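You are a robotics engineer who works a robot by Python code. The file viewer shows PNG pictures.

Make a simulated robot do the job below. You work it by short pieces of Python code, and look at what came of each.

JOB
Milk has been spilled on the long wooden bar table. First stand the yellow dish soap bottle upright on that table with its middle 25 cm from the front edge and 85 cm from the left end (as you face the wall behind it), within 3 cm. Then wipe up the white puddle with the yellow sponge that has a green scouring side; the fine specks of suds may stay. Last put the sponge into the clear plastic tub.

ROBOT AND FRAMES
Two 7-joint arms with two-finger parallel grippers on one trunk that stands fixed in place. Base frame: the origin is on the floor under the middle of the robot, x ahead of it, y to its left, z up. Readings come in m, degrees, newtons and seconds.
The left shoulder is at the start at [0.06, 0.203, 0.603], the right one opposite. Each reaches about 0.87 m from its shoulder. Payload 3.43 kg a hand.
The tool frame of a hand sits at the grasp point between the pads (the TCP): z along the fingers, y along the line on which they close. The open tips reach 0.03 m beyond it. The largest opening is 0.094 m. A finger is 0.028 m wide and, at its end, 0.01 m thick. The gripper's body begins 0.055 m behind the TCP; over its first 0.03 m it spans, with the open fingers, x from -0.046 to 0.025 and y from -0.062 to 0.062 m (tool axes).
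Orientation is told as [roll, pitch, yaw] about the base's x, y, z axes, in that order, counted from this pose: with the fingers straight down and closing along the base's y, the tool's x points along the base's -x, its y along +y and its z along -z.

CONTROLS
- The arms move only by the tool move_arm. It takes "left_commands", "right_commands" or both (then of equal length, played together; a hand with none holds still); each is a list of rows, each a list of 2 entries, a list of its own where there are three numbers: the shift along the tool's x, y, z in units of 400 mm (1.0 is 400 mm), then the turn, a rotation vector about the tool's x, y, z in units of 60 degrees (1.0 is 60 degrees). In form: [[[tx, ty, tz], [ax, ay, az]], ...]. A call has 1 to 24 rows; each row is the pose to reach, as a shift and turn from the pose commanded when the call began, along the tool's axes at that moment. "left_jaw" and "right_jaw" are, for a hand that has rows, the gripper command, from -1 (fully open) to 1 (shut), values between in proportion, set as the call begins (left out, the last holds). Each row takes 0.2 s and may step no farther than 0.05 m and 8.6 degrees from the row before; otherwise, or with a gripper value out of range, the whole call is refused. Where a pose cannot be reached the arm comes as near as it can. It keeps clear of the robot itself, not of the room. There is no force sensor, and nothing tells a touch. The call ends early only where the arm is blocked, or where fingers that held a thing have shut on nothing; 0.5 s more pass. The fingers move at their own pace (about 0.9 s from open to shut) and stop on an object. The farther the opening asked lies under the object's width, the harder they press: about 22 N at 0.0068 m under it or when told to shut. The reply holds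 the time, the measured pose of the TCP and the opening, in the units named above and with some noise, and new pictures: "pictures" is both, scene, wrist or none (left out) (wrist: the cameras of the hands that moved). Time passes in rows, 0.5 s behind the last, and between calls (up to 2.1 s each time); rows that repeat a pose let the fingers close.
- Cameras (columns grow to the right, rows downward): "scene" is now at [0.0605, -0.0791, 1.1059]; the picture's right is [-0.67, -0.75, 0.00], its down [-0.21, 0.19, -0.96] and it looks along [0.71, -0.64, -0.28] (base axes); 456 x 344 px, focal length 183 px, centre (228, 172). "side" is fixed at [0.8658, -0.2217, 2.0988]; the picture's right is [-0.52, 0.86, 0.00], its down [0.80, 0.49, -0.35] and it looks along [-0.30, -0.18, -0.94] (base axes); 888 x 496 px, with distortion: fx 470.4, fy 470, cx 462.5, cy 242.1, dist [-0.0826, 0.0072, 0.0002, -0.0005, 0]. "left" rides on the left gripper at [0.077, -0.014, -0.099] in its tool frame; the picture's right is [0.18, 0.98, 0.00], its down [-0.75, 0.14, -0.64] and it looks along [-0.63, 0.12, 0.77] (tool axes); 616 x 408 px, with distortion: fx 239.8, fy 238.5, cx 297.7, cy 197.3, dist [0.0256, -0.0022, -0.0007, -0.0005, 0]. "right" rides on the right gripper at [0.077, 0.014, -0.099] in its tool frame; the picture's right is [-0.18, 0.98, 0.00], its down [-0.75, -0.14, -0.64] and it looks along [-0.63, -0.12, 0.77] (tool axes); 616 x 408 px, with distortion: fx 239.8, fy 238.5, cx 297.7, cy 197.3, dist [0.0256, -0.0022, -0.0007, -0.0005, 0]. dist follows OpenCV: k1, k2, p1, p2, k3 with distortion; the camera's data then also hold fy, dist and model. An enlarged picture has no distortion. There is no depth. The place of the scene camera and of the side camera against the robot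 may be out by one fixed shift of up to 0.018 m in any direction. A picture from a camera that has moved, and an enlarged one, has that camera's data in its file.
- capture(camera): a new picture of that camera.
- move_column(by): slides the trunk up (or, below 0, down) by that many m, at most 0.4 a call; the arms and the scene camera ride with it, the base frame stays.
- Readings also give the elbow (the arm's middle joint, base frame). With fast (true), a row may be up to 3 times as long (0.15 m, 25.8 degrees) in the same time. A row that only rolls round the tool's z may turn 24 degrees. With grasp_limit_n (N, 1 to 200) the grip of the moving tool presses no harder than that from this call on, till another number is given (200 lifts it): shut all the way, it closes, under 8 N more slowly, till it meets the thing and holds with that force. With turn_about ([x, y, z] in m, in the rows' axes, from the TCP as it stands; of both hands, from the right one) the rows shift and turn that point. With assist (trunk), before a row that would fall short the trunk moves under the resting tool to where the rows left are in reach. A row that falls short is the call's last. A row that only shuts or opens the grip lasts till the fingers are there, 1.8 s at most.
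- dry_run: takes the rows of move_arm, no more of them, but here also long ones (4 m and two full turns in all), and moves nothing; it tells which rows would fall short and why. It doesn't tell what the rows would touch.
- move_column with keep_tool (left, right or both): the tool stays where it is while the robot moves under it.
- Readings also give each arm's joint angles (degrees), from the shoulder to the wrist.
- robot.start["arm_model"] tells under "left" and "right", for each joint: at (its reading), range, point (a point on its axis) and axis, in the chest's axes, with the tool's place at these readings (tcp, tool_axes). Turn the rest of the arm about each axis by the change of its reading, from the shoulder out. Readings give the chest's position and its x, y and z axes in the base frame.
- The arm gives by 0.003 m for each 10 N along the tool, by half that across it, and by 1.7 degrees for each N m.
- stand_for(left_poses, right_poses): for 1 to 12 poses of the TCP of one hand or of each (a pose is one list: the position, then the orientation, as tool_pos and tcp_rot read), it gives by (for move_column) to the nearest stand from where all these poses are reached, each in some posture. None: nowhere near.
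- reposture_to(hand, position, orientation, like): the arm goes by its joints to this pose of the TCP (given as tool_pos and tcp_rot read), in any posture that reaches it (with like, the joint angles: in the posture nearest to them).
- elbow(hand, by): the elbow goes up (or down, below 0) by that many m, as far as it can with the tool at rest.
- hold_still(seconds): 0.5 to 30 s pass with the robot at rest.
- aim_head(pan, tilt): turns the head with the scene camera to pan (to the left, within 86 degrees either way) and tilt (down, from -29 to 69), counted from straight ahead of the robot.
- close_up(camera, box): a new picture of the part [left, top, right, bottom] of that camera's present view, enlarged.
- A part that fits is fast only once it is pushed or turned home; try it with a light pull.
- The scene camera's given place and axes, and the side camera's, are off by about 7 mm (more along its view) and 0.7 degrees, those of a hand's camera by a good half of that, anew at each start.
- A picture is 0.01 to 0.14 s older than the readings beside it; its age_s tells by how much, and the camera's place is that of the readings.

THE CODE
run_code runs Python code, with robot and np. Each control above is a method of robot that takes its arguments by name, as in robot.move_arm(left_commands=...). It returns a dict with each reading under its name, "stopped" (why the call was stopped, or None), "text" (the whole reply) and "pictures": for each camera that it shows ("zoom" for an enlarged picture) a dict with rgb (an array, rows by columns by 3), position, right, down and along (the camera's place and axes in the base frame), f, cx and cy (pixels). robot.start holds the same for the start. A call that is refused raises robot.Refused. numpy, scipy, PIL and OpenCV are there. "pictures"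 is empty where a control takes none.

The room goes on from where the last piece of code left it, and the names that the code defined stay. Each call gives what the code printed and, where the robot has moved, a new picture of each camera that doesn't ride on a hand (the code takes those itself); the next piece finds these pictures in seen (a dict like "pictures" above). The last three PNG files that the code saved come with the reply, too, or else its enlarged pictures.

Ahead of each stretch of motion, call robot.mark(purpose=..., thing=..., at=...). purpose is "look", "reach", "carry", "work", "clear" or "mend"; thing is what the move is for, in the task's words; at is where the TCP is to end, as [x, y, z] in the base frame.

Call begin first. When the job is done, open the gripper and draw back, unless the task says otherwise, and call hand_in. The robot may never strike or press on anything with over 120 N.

Request:
begin()

```text
The code runs in /workdir/runs/start0.
time: 0.0
left_tool_pos: [0.4244, 0.2035, 0.885]
left_tcp_rot: [-0.1, 0.3, 0.0]
left_opening: 0.0939
left_joint angles: [-29.8, 12.5, -6.8, 59.7, -18.7, 114.8, 16.1]
left_elbow: [0.1581, 0.2678, 0.9269]
right_tool_pos: [0.4244, -0.203, 0.8574]
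right_tcp_rot: [0.0, 0.1, 0.0]
right_opening: 0.0941
right_joint angles: [-21.9, 9.6, 2.0, 68.6, -19.8, 109.1, 18.6]
right_elbow: [0.1458, -0.2842, 0.9297]
trunk travel left (down, up): [-0.158, 0.092]
chest position: [0.0005, -0.0001, 0.6006]
chest axes: [[1.0, 0.0, -0.002], [0.0, 1.0, 0.0001], [0.002, -0.0001, 1.0]]
head pan, tilt: [-41.8, 16.4]
at 0 s; pictures: scene, side
```

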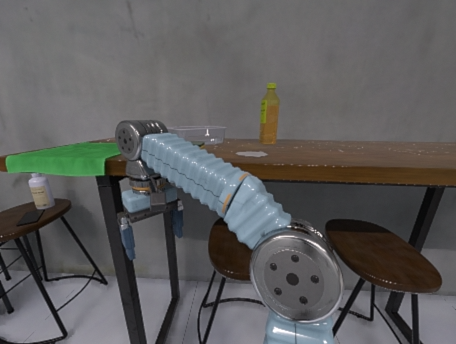

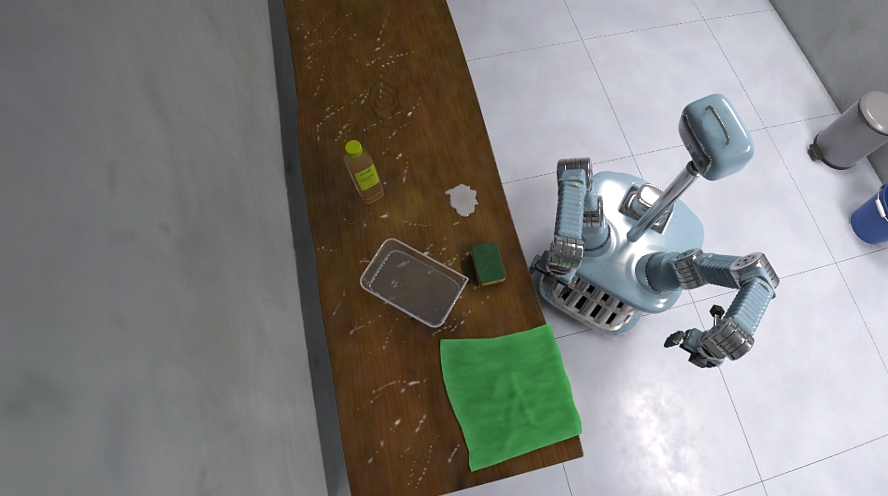

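```python
import json, cv2
from PIL import Image
s=robot.start
print(s.keys())
for k,v in s.items():
    if k not in('pictures','text'): print(k, v)
for k,p in s['pictures'].items():
    print(k,{a:b for a,b in p.items() if a!='rgb'})
r=robot.close_up(camera='side',box=[320,120,560,340])
print(r['text'])
print({a:b for a,b in r['pictures']['zoom'].items() if a!='rgb'}, r['pictures']['zoom']['rgb'].shape)
r=robot.close_up(camera='scene',box=[150,70,320,200])
r=robot.close_up(camera='scene',box=[0,100,170,230])
```

```text
dict_keys(['stopped', 'text', 'time', 'left_tool_pos', 'left_tcp_rot', 'left_opening', 'left_joint angles', 'left_elbow', 'right_tool_pos', 'right_tcp_rot', 'right_opening', 'right_joint angles', 'right_elbow', 'trunk travel left (down, up)', 'chest position', 'chest axes', 'head pan, tilt', 'pictures', 'arm_model'])
stopped None
time 0.0
left_tool_pos [0.4244, 0.2035, 0.885]
left_tcp_rot [-0.1, 0.3, 0.0]
left_opening 0.0939
left_joint angles [-29.8, 12.5, -6.8, 59.7, -18.7, 114.8, 16.1]
left_elbow [0.1581, 0.2678, 0.9269]
right_tool_pos [0.4244, -0.203, 0.8574]
right_tcp_rot [0.0, 0.1, 0.0]
right_opening 0.0941
right_joint angles [-21.9, 9.6, 2.0, 68.6, -19.8, 109.1, 18.6]
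right_elbow [0.1458, -0.2842, 0.9297]
trunk travel left (down, up) [-0.158, 0.092]
chest position [0.0005, -0.0001, 0.6006]
chest axes [[1.0, 0.0, -0.002], [0.0, 1.0, 0.0001], [0.002, -0.0001, 1.0]]
head pan, tilt [-41.8, 16.4]
arm_model {'left': {'at': [-29.79, 12.47, -6.82, 59.67, -18.72, 114.77, 16.13], 'range': [[-129.0, 129.0], [-84.0, 118.0], [-147.0, 147.0], [2.0, 147.0], [-164.0, 164.0], [-115.0, 115.0], [-172.0, 172.0]], 'point': [[0.0591, 0.1473, -0.1509], [0.0588, 0.2029, 0.0012], [0.0779, 0.227, 0.0994], [0.1554, 0.2675, 0.3262], [0.2329, 0.2572, 0.4003], [0.4205, 0.2029, 0.4911], [0.4208, 0.2029, 0.4211]], 'axis': [[-0.0018, 0.343, 0.9394], [0.4974, 0.8152, -0.2967], [-0.1855, -0.2341, -0.9544], [0.3932, 0.8724, -0.2904], [-0.871, 0.2522, -0.4217], [0.2778, 0.9606, 0.0007], [-0.003, 0.0002, 1.0]], 'slides': [False, False, False, False, False, False, False], 'tcp': [0.4212, 0.2029, 0.2861], 'tool_axes': [[-1.0, 0.0, -0.003], [0.0, 1.0, -0.0002], [0.003, -0.0002, -1.0]]}, 'right': {'at': [-21.93, 9.56, 2.03, 68.6, -19.75, 109.13, 18.61], 'range': [[-129.0, 129.0], [-84.0, 118.0], [-147.0, 147.0], [2.0, 147.0], [-164.0, 164.0], [-115.0, 115.0], [-172.0, 172.0]], 'point': [[0.0591, -0.1473, -0.1509], [0.0588, -0.2028, 0.0012], [0.0745, -0.2316, 0.0988], [0.1439, -0.283, 0.3259], [0.2278, -0.2677, 0.3919], [0.4205, -0.2028, 0.463], [0.4207, -0.2028, 0.393]], 'axis': [[0.0018, 0.3428, -0.9394], [-0.3741, 0.8714, 0.3173], [0.1522, -0.2798, 0.9479], [-0.4062, 0.8566, 0.3181], [0.8944, 0.3014, 0.3304], [-0.319, 0.9477, -0.0009], [0.0029, 0.0, -1.0]], 'slides': [False, False, False, False, False, False, False], 'tcp': [0.4211, -0.2028, 0.258], 'tool_axes': [[-1.0, 0.0001, -0.0029], [0.0001, 1.0, 0.0], [0.0029, 0.0, -1.0]]}}
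scene {'position': array([ 0.0605, -0.0791,  1.1059]), 'right': array([-0.6669, -0.7452,  0.0013]), 'down': array([-0.2125,  0.1885, -0.9588]), 'along': array([ 0.7142, -0.6397, -0.2841]), 'f': 182.8, 'cx': 228.0, 'cy': 172.0, 'age_s': 0.043}
right {'position': array([ 0.3467, -0.1893,  0.9561]), 'right': array([1.851e-01, 9.827e-01, 6.000e-04]), 'down': array([ 0.753 , -0.1422,  0.6425]), 'along': array([ 0.6314, -0.1184, -0.7663]), 'f': 239.8, 'cx': 297.7, 'cy': 197.3, 'fy': 238.5, 'dist': array([ 0.0256, -0.0022, -0.0007, -0.0005,  0.    ]), 'model': 'radial', 'age_s': 0.049}
left {'position': array([0.3461, 0.1886, 0.9849]), 'right': array([-1.830e-01,  9.831e-01, -4.000e-04]), 'down': array([0.7546, 0.1407, 0.6409]), 'along': array([ 0.6302,  0.117 , -0.7676]), 'f': 239.8, 'cx': 297.7, 'cy': 197.3, 'fy': 238.5, 'dist': array([ 0.0256, -0.0022, -0.0007, -0.0005,  0.    ]), 'model': 'radial', 'age_s': 0.029}
side {'position': array([ 0.8658, -0.2217,  2.0988]), 'right': array([-0.5182,  0.8553,  0.    ]), 'down': array([ 0.8012,  0.4854, -0.3501]), 'along': array([-0.2995, -0.1814, -0.9367]), 'f': 470.4, 'cx': 462.5, 'cy': 242.1, 'fy': 470.0, 'dist': array([-0.0826,  0.0072,  0.0002, -0.0005,  0.    ]), 'model': 'radial', 'age_s': 0.074}
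2.24 times; it has an f, cx and cy of its own
{'position': array([ 0.8658, -0.2217,  2.0988]), 'right': array([-0.5182,  0.8553,  0.    ]), 'down': array([ 0.8012,  0.4854, -0.3501]), 'along': array([-0.2995, -0.1814, -0.9367]), 'f': 1051.5, 'cx': 495.2, 'cy': 276.8, 'age_s': 0.074} (498, 888, 3)
at 0 s; pictures: 002_zoom.png, 003_zoom.png, 004_zoom.png
```

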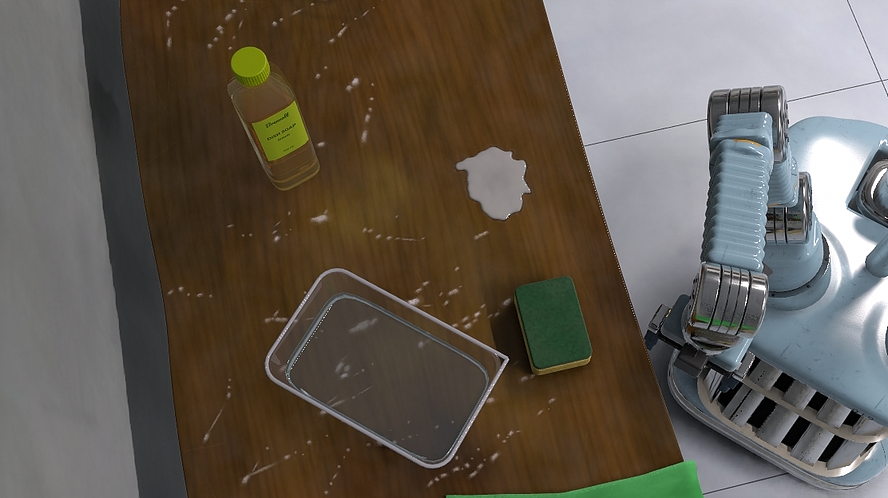

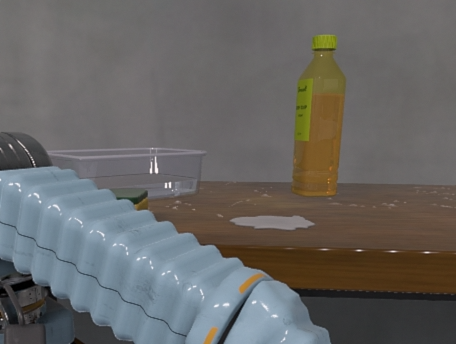

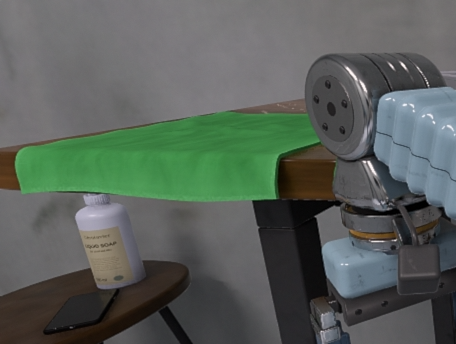

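```python
def ray(p,u,v):
    if 'dist' in p and p.get('dist') is not None:
        K=np.array([[p['f'],0,p['cx']],[0,p.get('fy',p['f']),p['cy']],[0,0,1.]])
        x,y=cv2.undistortPointsIter(np.array([[[u,v]]],float),K,np.array(p['dist'],float),None,None,(3,100,1e-10))[0,0]
    else:
        x=(u-p['cx'])/p['f'];y=(v-p['cy'])/p.get('fy',p['f'])
    d=np.array(p['along'])+x*np.array(p['right'])+y*np.array(p['down'])
    return np.array(p['position'],float),d/np.linalg.norm(d)
def onz(p,u,v,z):
    o,d=ray(p,u,v);return o+d*(z-o[2])/d[2]
def tri(*rs):
    A=np.zeros((3,3));b=np.zeros(3)
    for o,d in rs:
        M=np.eye(3)-np.outer(d,d);A+=M;b+=M@o
    x=np.linalg.solve(A,b)
    return x,[round(float(np.linalg.norm(np.cross(x-o,d))),4) for o,d in rs]
def proj(p,X):
    X=np.atleast_2d(X)-p['position']
    c=np.stack([X@p['right'],X@p['down'],X@p['along']],1)
    K=np.array([[p['f'],0,p['cx']],[0,p.get('fy',p['f']),p['cy']],[0,0,1.]])
    d=np.array(p['dist'],float) if p.get('dist') is not None else np.zeros(5)
    return cv2.projectPoints(c,np.zeros(3),np.zeros(3),K,d)[0][:,0]
def zoom(cam,box,name=None,sc=1):
    p=robot.close_up(camera=cam,box=box)['pictures']['zoom']
    if name: save(p,name,sc)
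    return p
def save(p,name,sc=1):
    im=Image.fromarray(p['rgb'] if isinstance(p,dict) else p)
    if sc!=1: im=im.resize((int(im.width*sc),int(im.height*sc)),Image.LANCZOS)
    im.save(name)
np.set_printoptions(precision=4,suppress=True)
P0=robot.start['pictures']
save(P0['right'],'r.png',1.5);save(P0['left'],'l.png',1.5);save(P0['side'],'s.png',2)
```

```text
at 0 s; pictures: r.png, l.png, s.png
```

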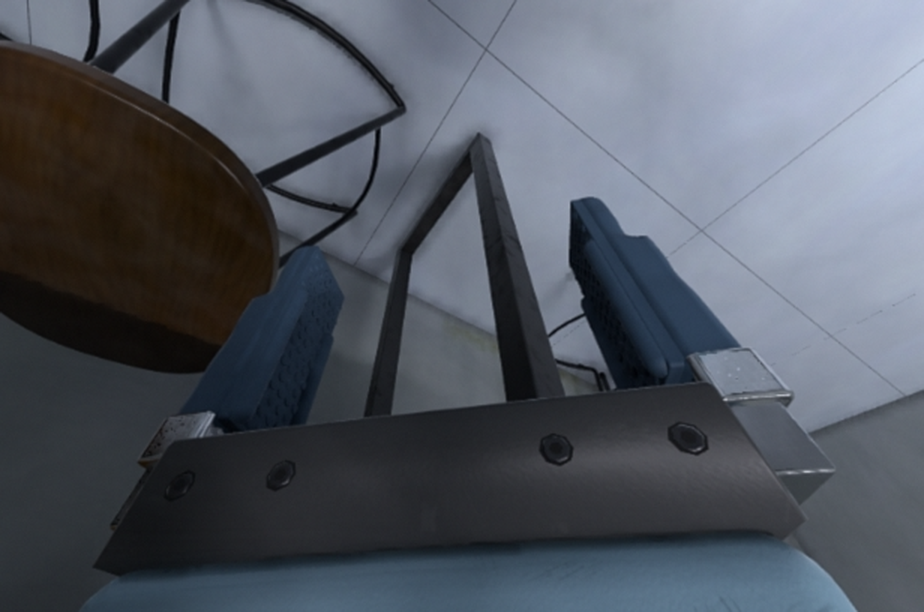

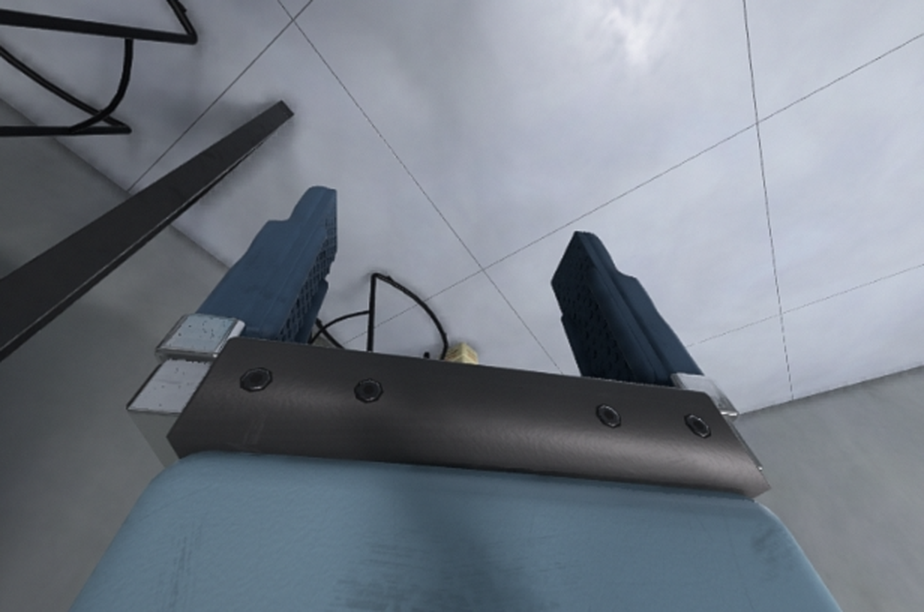

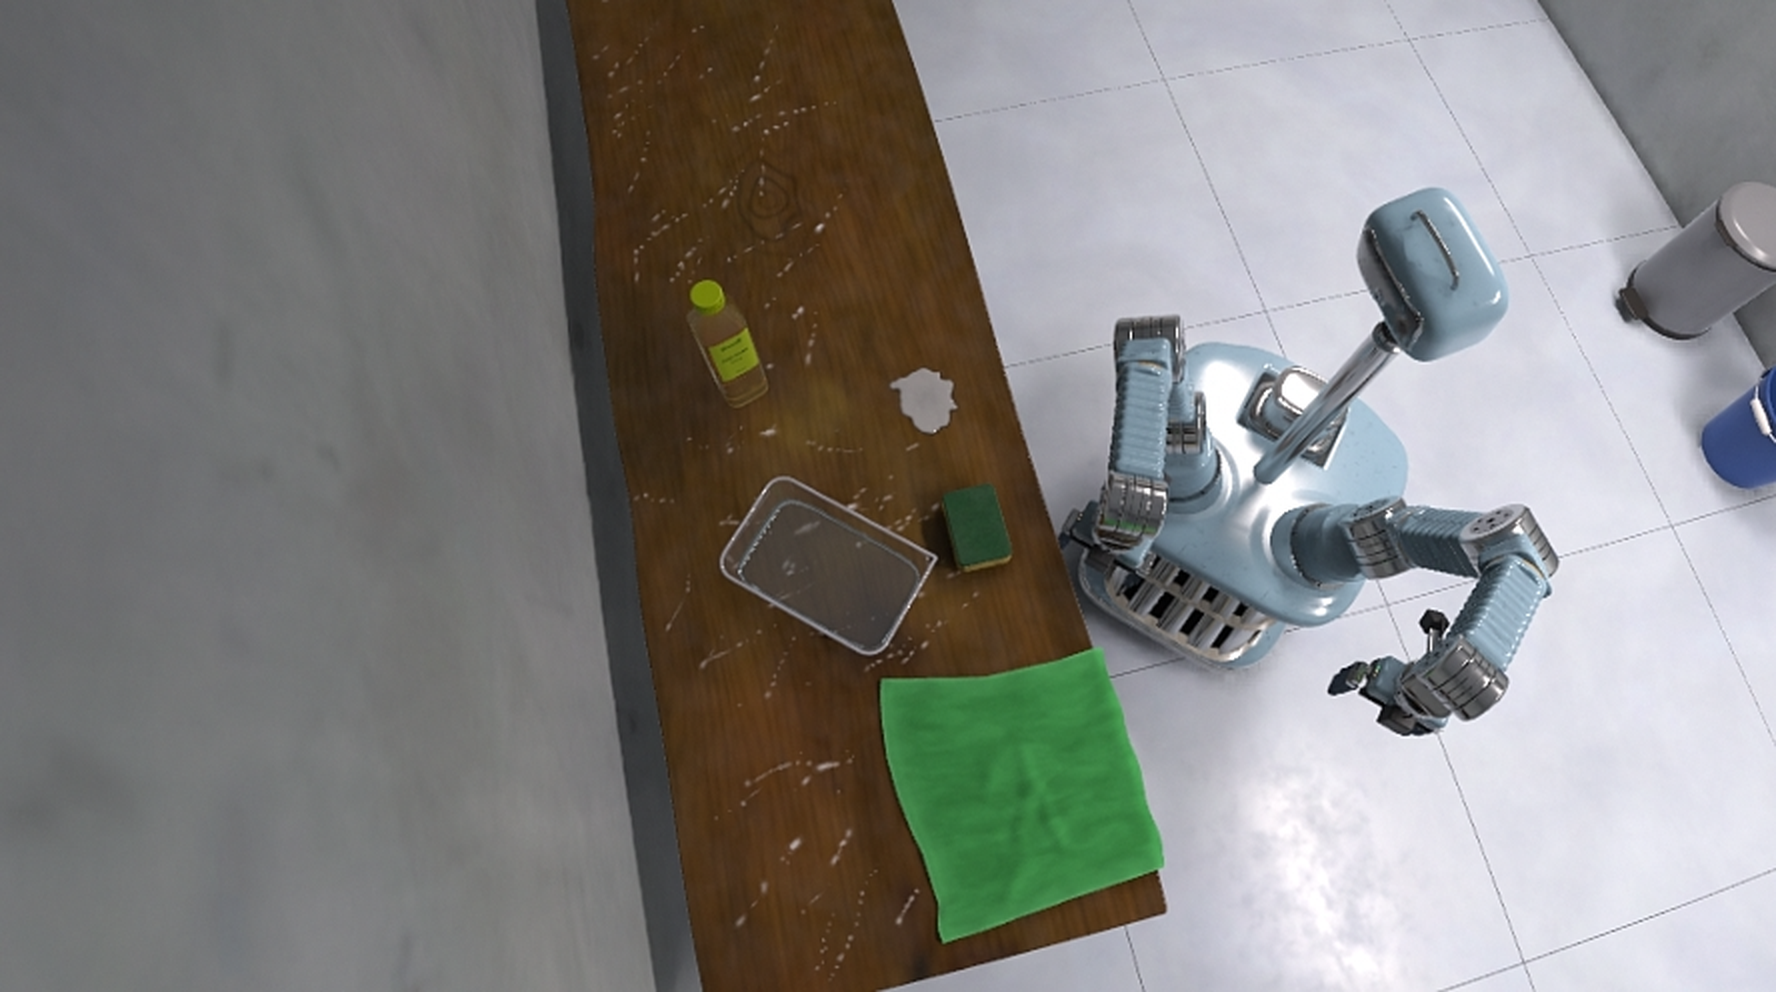

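```python
Zs1=zoom('side',[330,130,490,220],'a.png')
Zc1=zoom('scene',[215,75,325,165],'b.png',2)
Zs2=zoom('side',[420,400,600,495],'c.png')
for z in (Zs1,Zc1,Zs2): print(z['f'],z['cx'],z['cy'],z['rgb'].shape)
```

```text
2566.2 734.0 618.9 (498, 888, 3)
698.7 67.5 370.8 (344, 456, 3)
2249.5 208.0 -757.8 (498, 888, 3)
at 0 s; pictures: a.png, b.png, c.png
```

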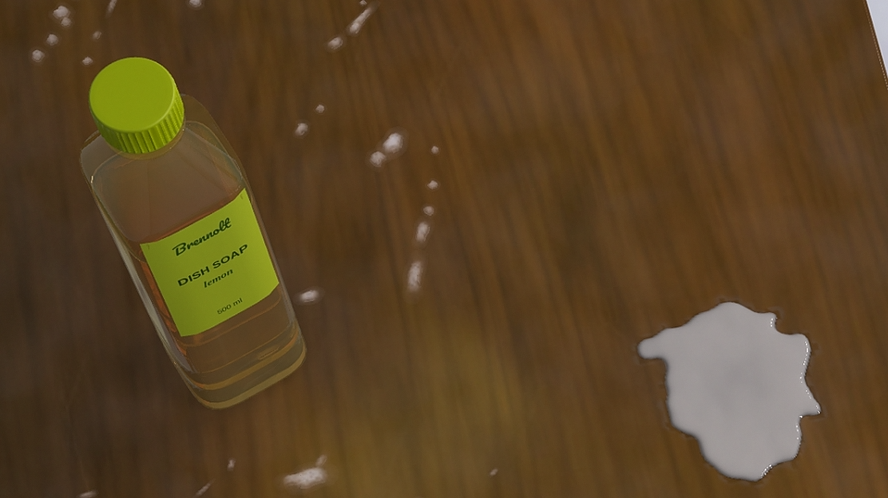

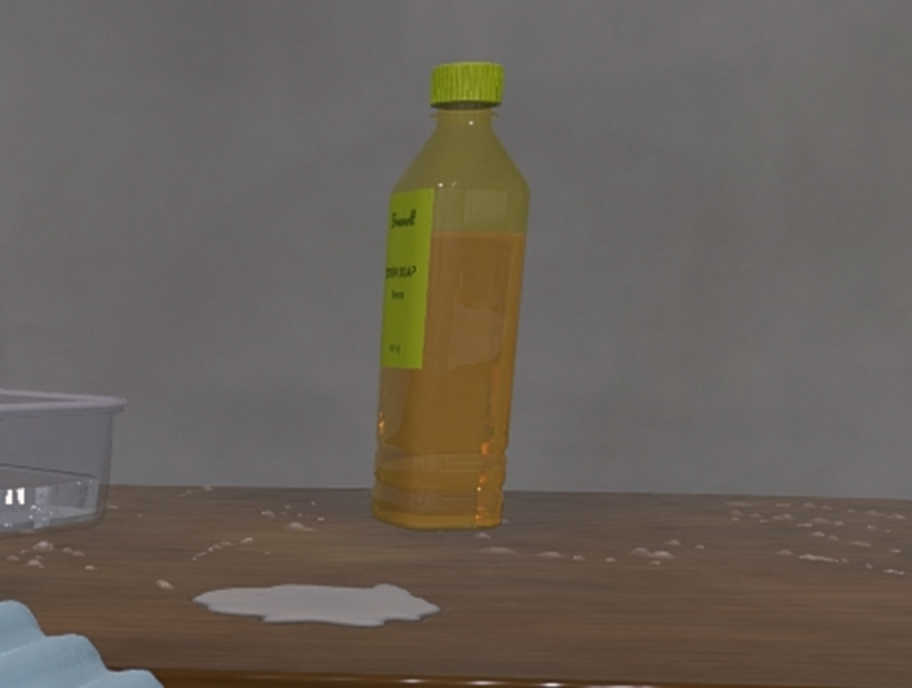

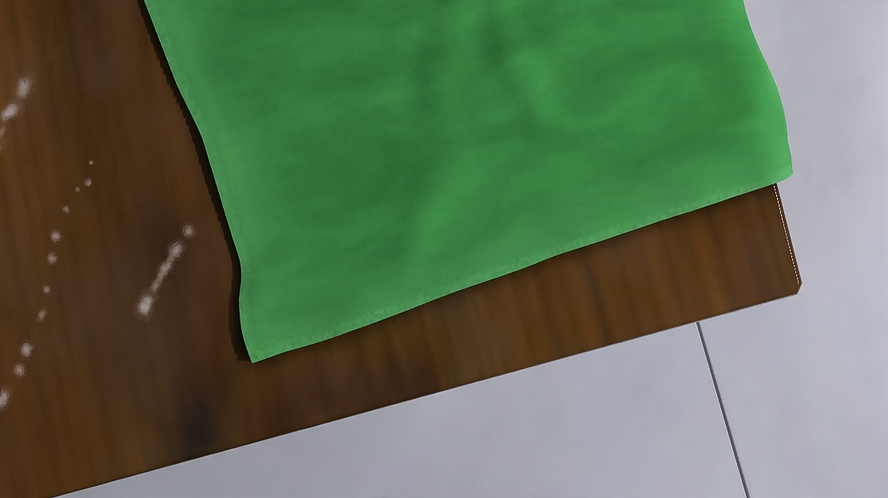

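```python
print('cap',tri(ray(Zs1,132,94),ray(Zc1,234,32)))
print('puddle',tri(ray(Zs1,738,388),ray(Zc1,160,301.5)))
print('speck',tri(ray(Zs1,303,478),ray(Zc1,148.5,263)))
print('speck',tri(ray(Zs1,393,143),ray(Zc1,320,276)))
print('speck',tri(ray(Zs1,415,275),ray(Zc1,248,275)))
Zc2=zoom('scene',[0,120,100,195],'b.png',2)
Zc3=zoom('scene',[150,105,240,173],'c.png',2)
Zs3=zoom('side',[350,230,550,340],'a.png',1.5)
```

```text
cap (array([ 0.5193, -0.7076,  1.2297]), [0.0033, 0.0033])
puddle (array([ 0.4145, -0.4929,  1.0025]), [0.0003, 0.0003])
speck (array([ 0.5596, -0.6415,  1.0044]), [0.0003, 0.0003])
speck (array([ 0.3928, -0.7028,  1.0051]), [0.0029, 0.0029])
speck (array([ 0.4443, -0.6559,  1.0036]), [0.0001, 0.0001])
at 0 s; pictures: b.png, c.png, a.png
```

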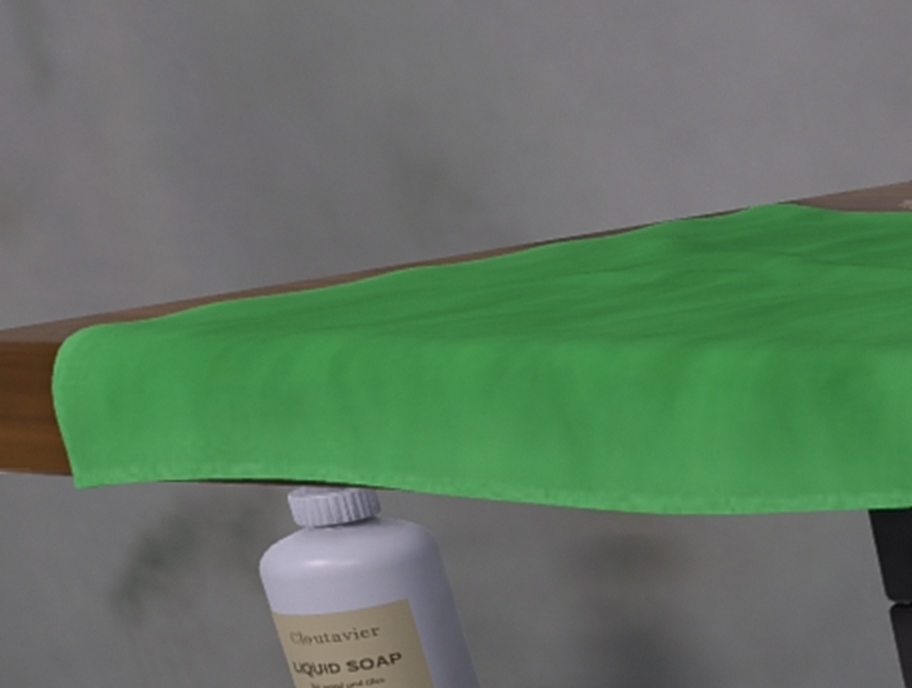

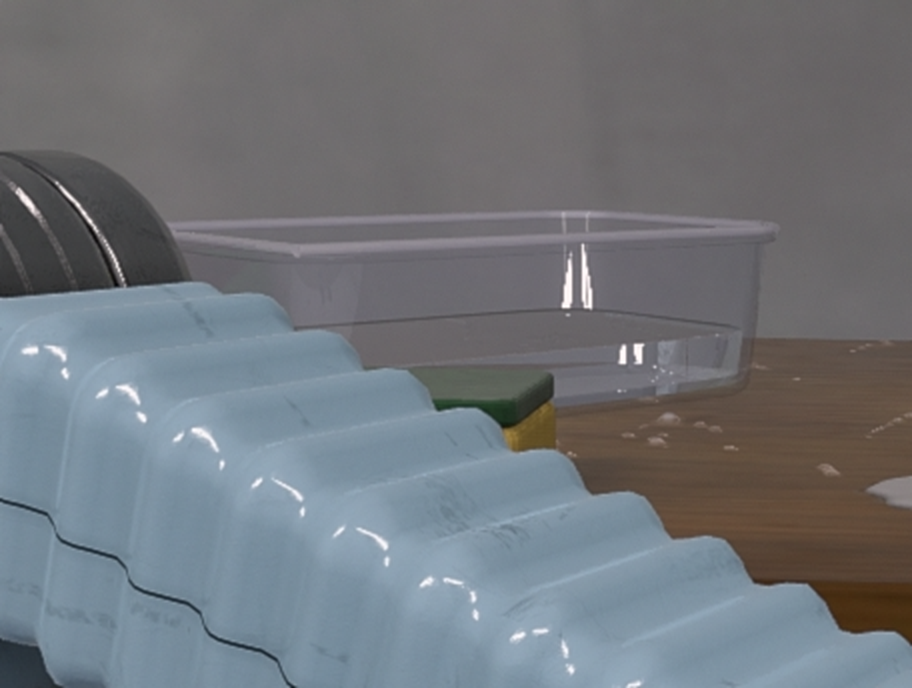

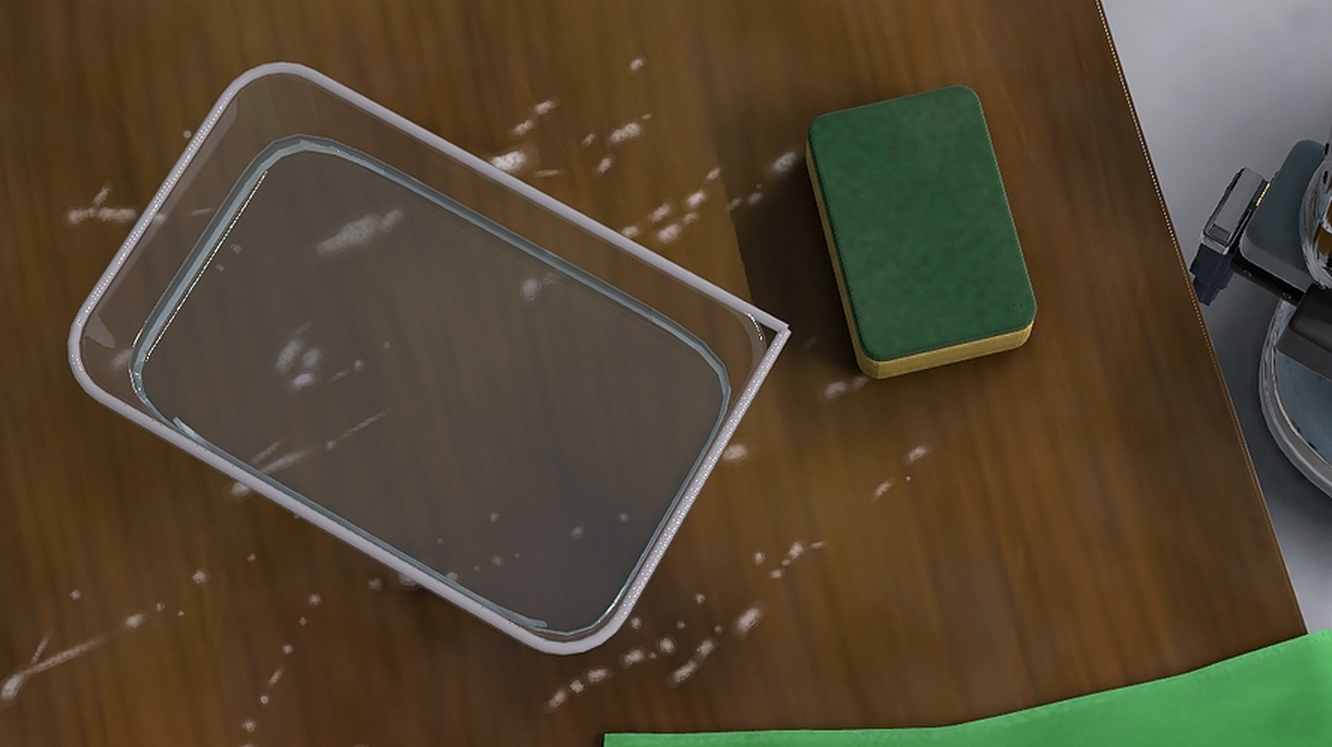

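```python
ZT=1.003
S=P0['side']
corner=onz(Zs2,802,292,ZT);print('corner',corner)
le=[onz(Zs2,*q,ZT) for q in[(55,496),(400,402),(698,322)]];print(le)
fe=[onz(S,u/2,v/2,ZT) for u,v in[(893,1),(933,121),(1005,367),(1058,535),(1093,648)]];print(fe)
fe2=[onz(Zs3,u/1.5,v/1.5,ZT) for u,v in[(1101,1),(1306,630)]];print(fe2)
pts=np.array(fe+[corner])[:,:2]
c=pts.mean(0);U=np.linalg.svd(pts-c)[2][0];U=U*np.sign(-U[0]);print(U,np.degrees(np.arctan2(U[1],U[0])))
V=np.array([-U[1],U[0]]);print(V)
def tc(X): 
    d=np.asarray(X)[...,:2]-corner[:2];return np.stack([d@U,d@V],-1)
def fromt(u,v,z=ZT): return np.r_[corner[:2]+u*U+v*V,z]
print(tc(pts),tc(np.array(le)))
print('bottle',tc([0.5193,-0.7076]),'goal',fromt(.85,.25),'puddle',tc([.4145,-.4929]))
print('sponge corner',tri(ray(Zs3,972/1.5,89/1.5),ray(Zc3,508/2,400/2)), tri(ray(Zs3,812/1.5,121/1.5),ray(Zc3,552/2,373/2)))
print('tub corner',tri(ray(Zs3,789/1.5,327/1.5),ray(Zc3,298/2,250/2)))
sp=np.array([onz(Zs3,u/1.5,v/1.5,ZT+.033) for u,v in[(805,118),(974,81),(1041,323),(865,365)]]);print(sp,tc(sp),np.linalg.norm(sp-np.roll(sp,1,0),axis=1),sp.mean(0))
tb=np.array([onz(Zs3,u/1.5,v/1.5,ZT+.065) for u,v in[(260,38),(791,327),(587,680),(50,375)]]);print(tb,tc(tb),np.linalg.norm(tb-np.roll(tb,1,0),axis=1),tb.mean(0))
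print('robot',tc([0,0]),tc([.06,-.203]),tc([.4244,-.203]))
```

```text
corner [0.8036 0.0482 1.003 ]
[array([ 1.0423, -0.1917,  1.003 ]), array([ 0.9338, -0.0826,  1.003 ]), array([0.8382, 0.0143, 1.003 ])]
[array([-0.1578, -0.9007,  1.003 ]), array([ 0.0196, -0.7204,  1.003 ]), array([ 0.3212, -0.4293,  1.003 ]), array([ 0.4879, -0.2606,  1.003 ]), array([ 0.5889, -0.1589,  1.003 ])]
[array([ 0.4162, -0.3378,  1.003 ]), array([ 0.5885, -0.1599,  1.003 ])]
[-0.7117 -0.7024] -135.37644811152248
[ 0.7024 -0.7117]
[[ 1.3508  0.0001]
 [ 1.098  -0.0037]
 [ 0.6787  0.001 ]
 [ 0.4416 -0.0019]
 [ 0.2983 -0.0034]
 [ 0.      0.    ]] [[-0.0013  0.3384]
 [-0.0008  0.1845]
 [-0.0008  0.0485]]
bottle [0.7333 0.3382] goal [ 0.3742 -0.7268  1.003 ] puddle [0.6571 0.1118]
sponge corner (array([ 0.4848, -0.3573,  1.0358]), [0.0006, 0.0006]) (array([ 0.5258, -0.4006,  1.0357]), [0.0009, 0.0009])
tub corner (array([ 0.6058, -0.3623,  1.0699]), [0.0018, 0.0018])
[[ 0.5257 -0.4041  1.036 ]
 [ 0.4814 -0.3587  1.036 ]
 [ 0.5487 -0.2929  1.036 ]
 [ 0.5943 -0.3385  1.036 ]] [[0.5156 0.1267]
 [0.5152 0.0633]
 [0.421  0.0637]
 [0.4206 0.1282]] [0.095  0.0634 0.0942 0.0645] [ 0.5375 -0.3486  1.036 ]
[[ 0.6104 -0.5801  1.068 ]
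 [ 0.6041 -0.3636  1.068 ]
 [ 0.7427 -0.359   1.068 ]
 [ 0.75   -0.5715  1.068 ]] [[0.5788 0.3115]
 [0.4313 0.1529]
 [0.3294 0.2471]
 [0.4735 0.4034]] [0.1398 0.2166 0.1388 0.2127] [ 0.6768 -0.4685  1.068 ]
robot [ 0.6058 -0.5302] [ 0.7057 -0.3435] [ 0.4464 -0.0876]
at 0 s; pictures: none, as the robot has not moved
```

```python
from scipy.spatial.transform import Rotation as Ro, Slerp
from scipy.optimize import least_squares, minimize
AM=robot.start['arm_model']['right']
q0=np.array(AM['at']);QR=np.array(AM['range']);PT=np.array(AM['point']);AX=np.array(AM['axis']);AX/=np.linalg.norm(AX,axis=1)[:,None]
CH=np.array(robot.start['chest axes']).T
def fk(q,cz=0.6006,allp=False):
    R=np.eye(3);t=np.zeros(3);ps=[]
    for i in range(7):
        ps.append(R@PT[i]+t)
        Ri=Ro.from_rotvec(AX[i]*np.radians(q[i]-q0[i])).as_matrix()
        t=t+R@(PT[i]-Ri@PT[i]);R=R@Ri
    c=np.array([0.0005,-0.0001,cz])
    p=CH@(R@np.array(AM['tcp'])+t)+c;Rt=CH@R@np.array(AM['tool_axes']).T
    if allp: return p,Rt,np.array(ps)@CH.T+c
    return p,Rt
print(fk(q0,allp=True))
for e in (2,5,10,15,20,25,30,40):
    q=q0.copy();q[3]=e;ps=fk(q,allp=True)[2];print(e,np.linalg.norm(ps[5]-ps[1]))
print(proj(S,[P0['left']['position'],robot.start['left_tool_pos'],P0['right']['position'],robot.start['right_tool_pos']]))
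Zl=zoom('side',[650,290,780,380],'a.png',1.5)
print(proj(Zl,[P0['left']['position'],robot.start['left_tool_pos']])*1.5)
Zr=zoom('scene',[95,115,215,270],'b.png',3)
print(proj(Zr,[P0['right']['position'],robot.start['right_tool_pos'],[.4244,-.203+.047,.8274],[.4244,-.203-.047,.8274]])*3)
Zb=zoom('side',[320,130,410,215],'c.png',1.5)
```

```text
(array([ 0.4221, -0.2029,  0.8577]), array([[-1.    ,  0.0001,  0.0009],
       [ 0.0001,  1.    ,  0.0001],
       [-0.0009,  0.0001, -1.    ]]), array([[ 0.0593, -0.1474,  0.4496],
       [ 0.0593, -0.2029,  0.6017],
       [ 0.0752, -0.2317,  0.6992],
       [ 0.1451, -0.2831,  0.9262],
       [ 0.2291, -0.2678,  0.992 ],
       [ 0.4219, -0.2029,  1.0627],
       [ 0.422 , -0.2029,  0.9927]]))
2 0.6612191150931798
5 0.6626025715087455
10 0.6639004382223372
15 0.6639364950731327
20 0.6627106729687672
25 0.6602253161395105
30 0.6564851779084133
40 0.6452715602798579
[[714.9045 312.3937]
 [690.4458 348.9214]
 [576.3092 242.0608]
 [551.3048 274.7531]]
[[647.1969 183.2694]
 [447.6971 473.5015]]
[[752.3328 617.3478]
 [722.4404 788.1492]
 [587.6755 928.7812]
 [855.9352 807.0107]]
at 0 s; pictures: a.png, b.png, c.png
```

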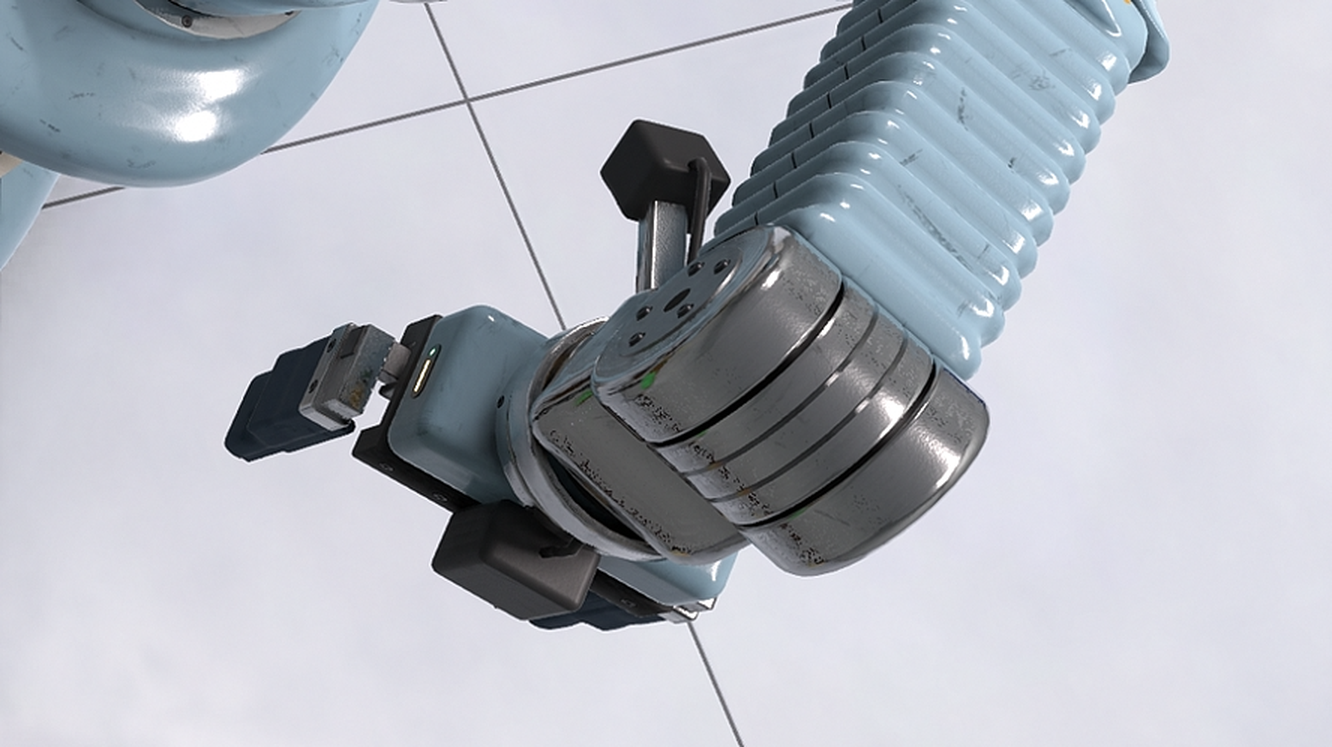

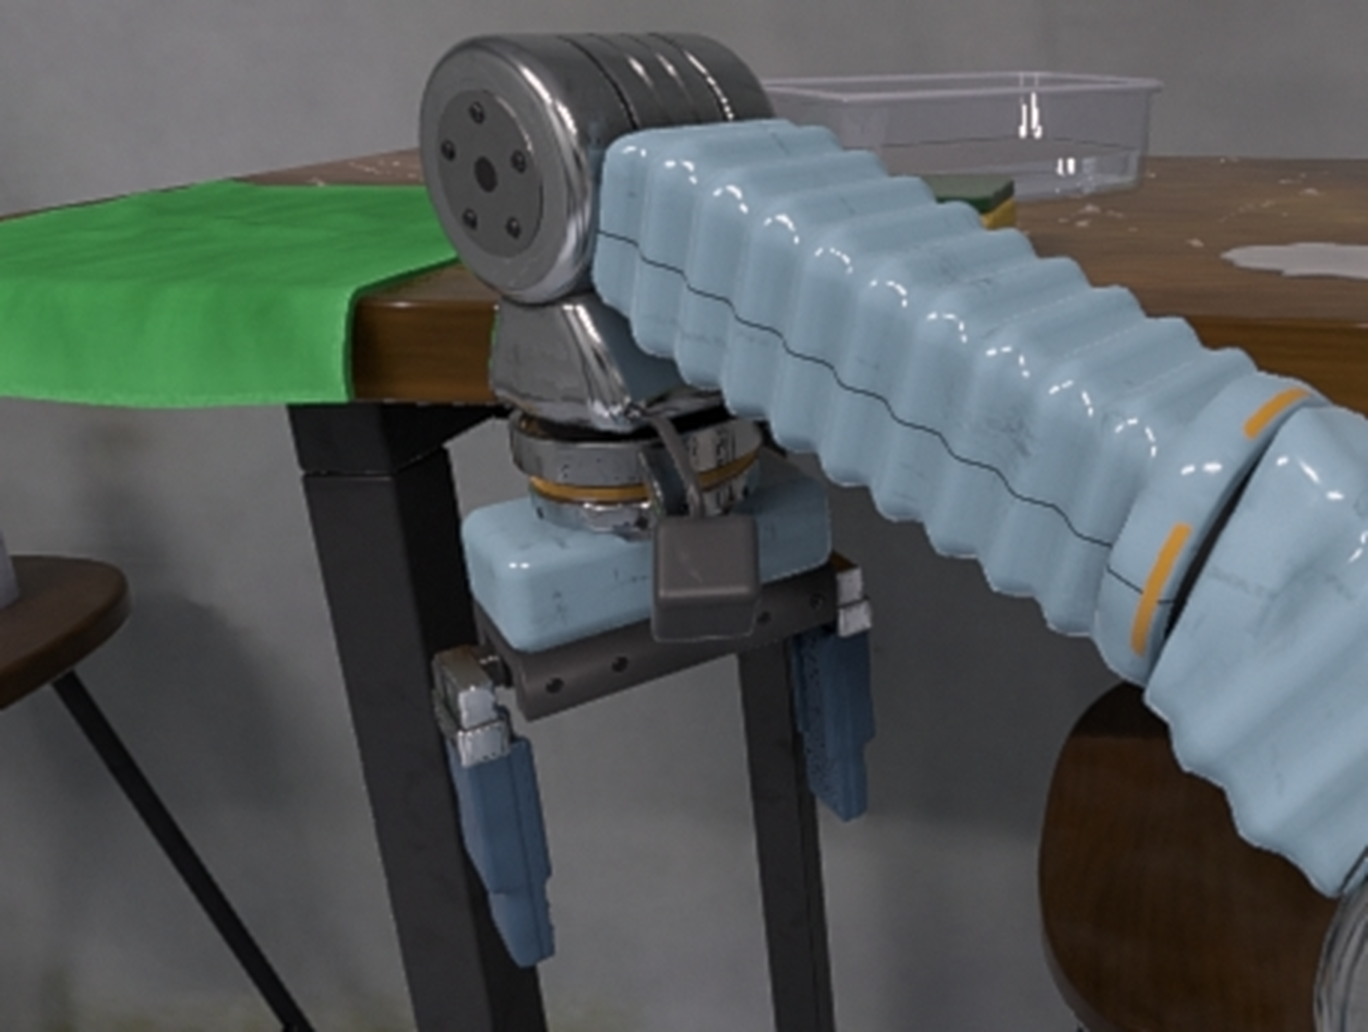

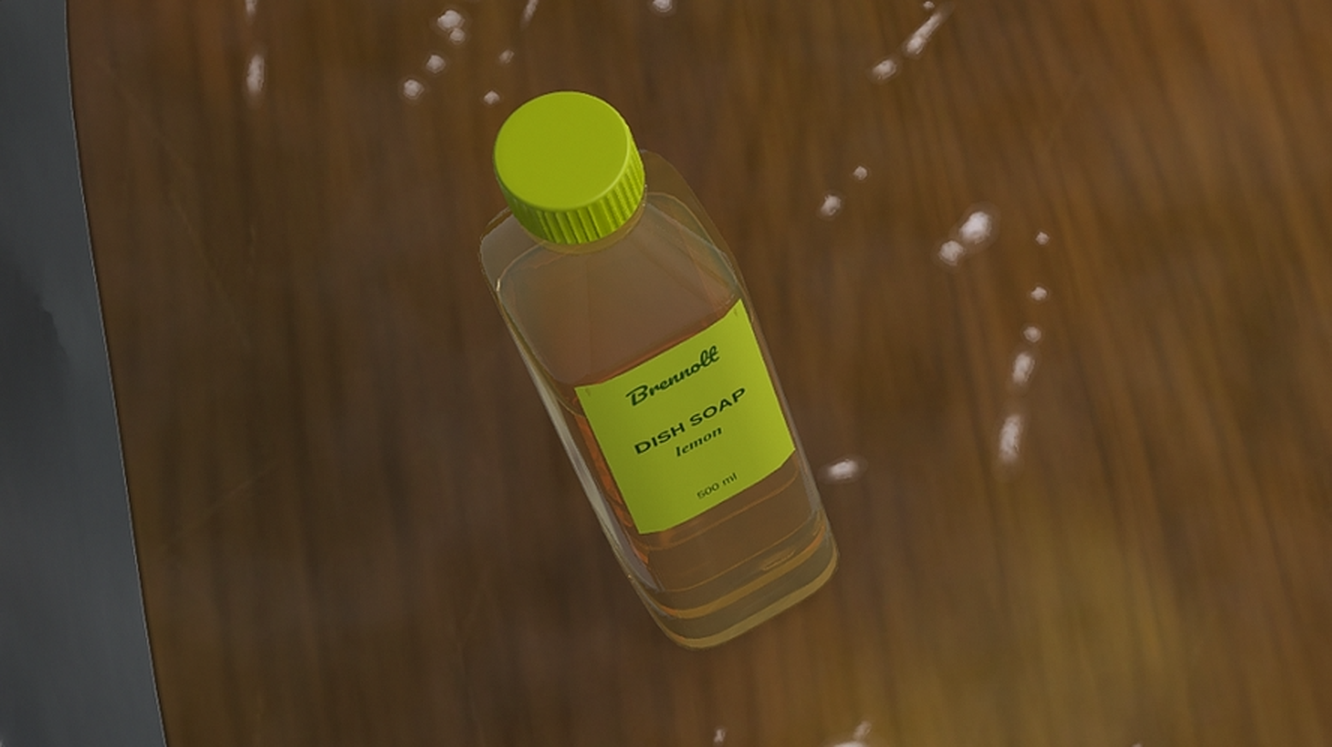

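```python
Zf=zoom('scene',[110,190,200,265],'a.png',2.5)
Ze=zoom('scene',[240,215,350,335],'b.png',2)
Zle=zoom('side',[655,245,790,375],'c.png',2)
a=onz(Zb,575/1.5,388/1.5,ZT+.165);b=onz(Zb,741/1.5,298/1.5,ZT+.165);print(a,b,np.linalg.norm(a-b),np.degrees(np.arctan2(*(a-b)[1::-1])))
a=onz(Zb,638/1.5,533/1.5,ZT+.08);b=onz(Zb,794/1.5,449/1.5,ZT+.08);print(a,b,np.linalg.norm(a-b),np.degrees(np.arctan2(*(a-b)[1::-1])))
print(tri(ray(Zb,741/1.5,298/1.5),ray(Zc1,434/2,188/2)),tri(ray(Zb,794/1.5,449/1.5),ray(Zc1,421/2,368/2)))
```

```text
[ 0.554 -0.695  1.168] [ 0.5101 -0.6735  1.168 ] 0.04888723443799671 -26.00032890351873
[ 0.5535 -0.6965  1.083 ] [ 0.5095 -0.6744  1.083 ] 0.04926795224396377 -26.65754260116359
(array([ 0.5091, -0.6739,  1.1703]), [0.0021, 0.0021]) (array([ 0.5096, -0.6739,  1.086 ]), [0.0011, 0.0011])
at 0 s; pictures: a.png, b.png, c.png
```

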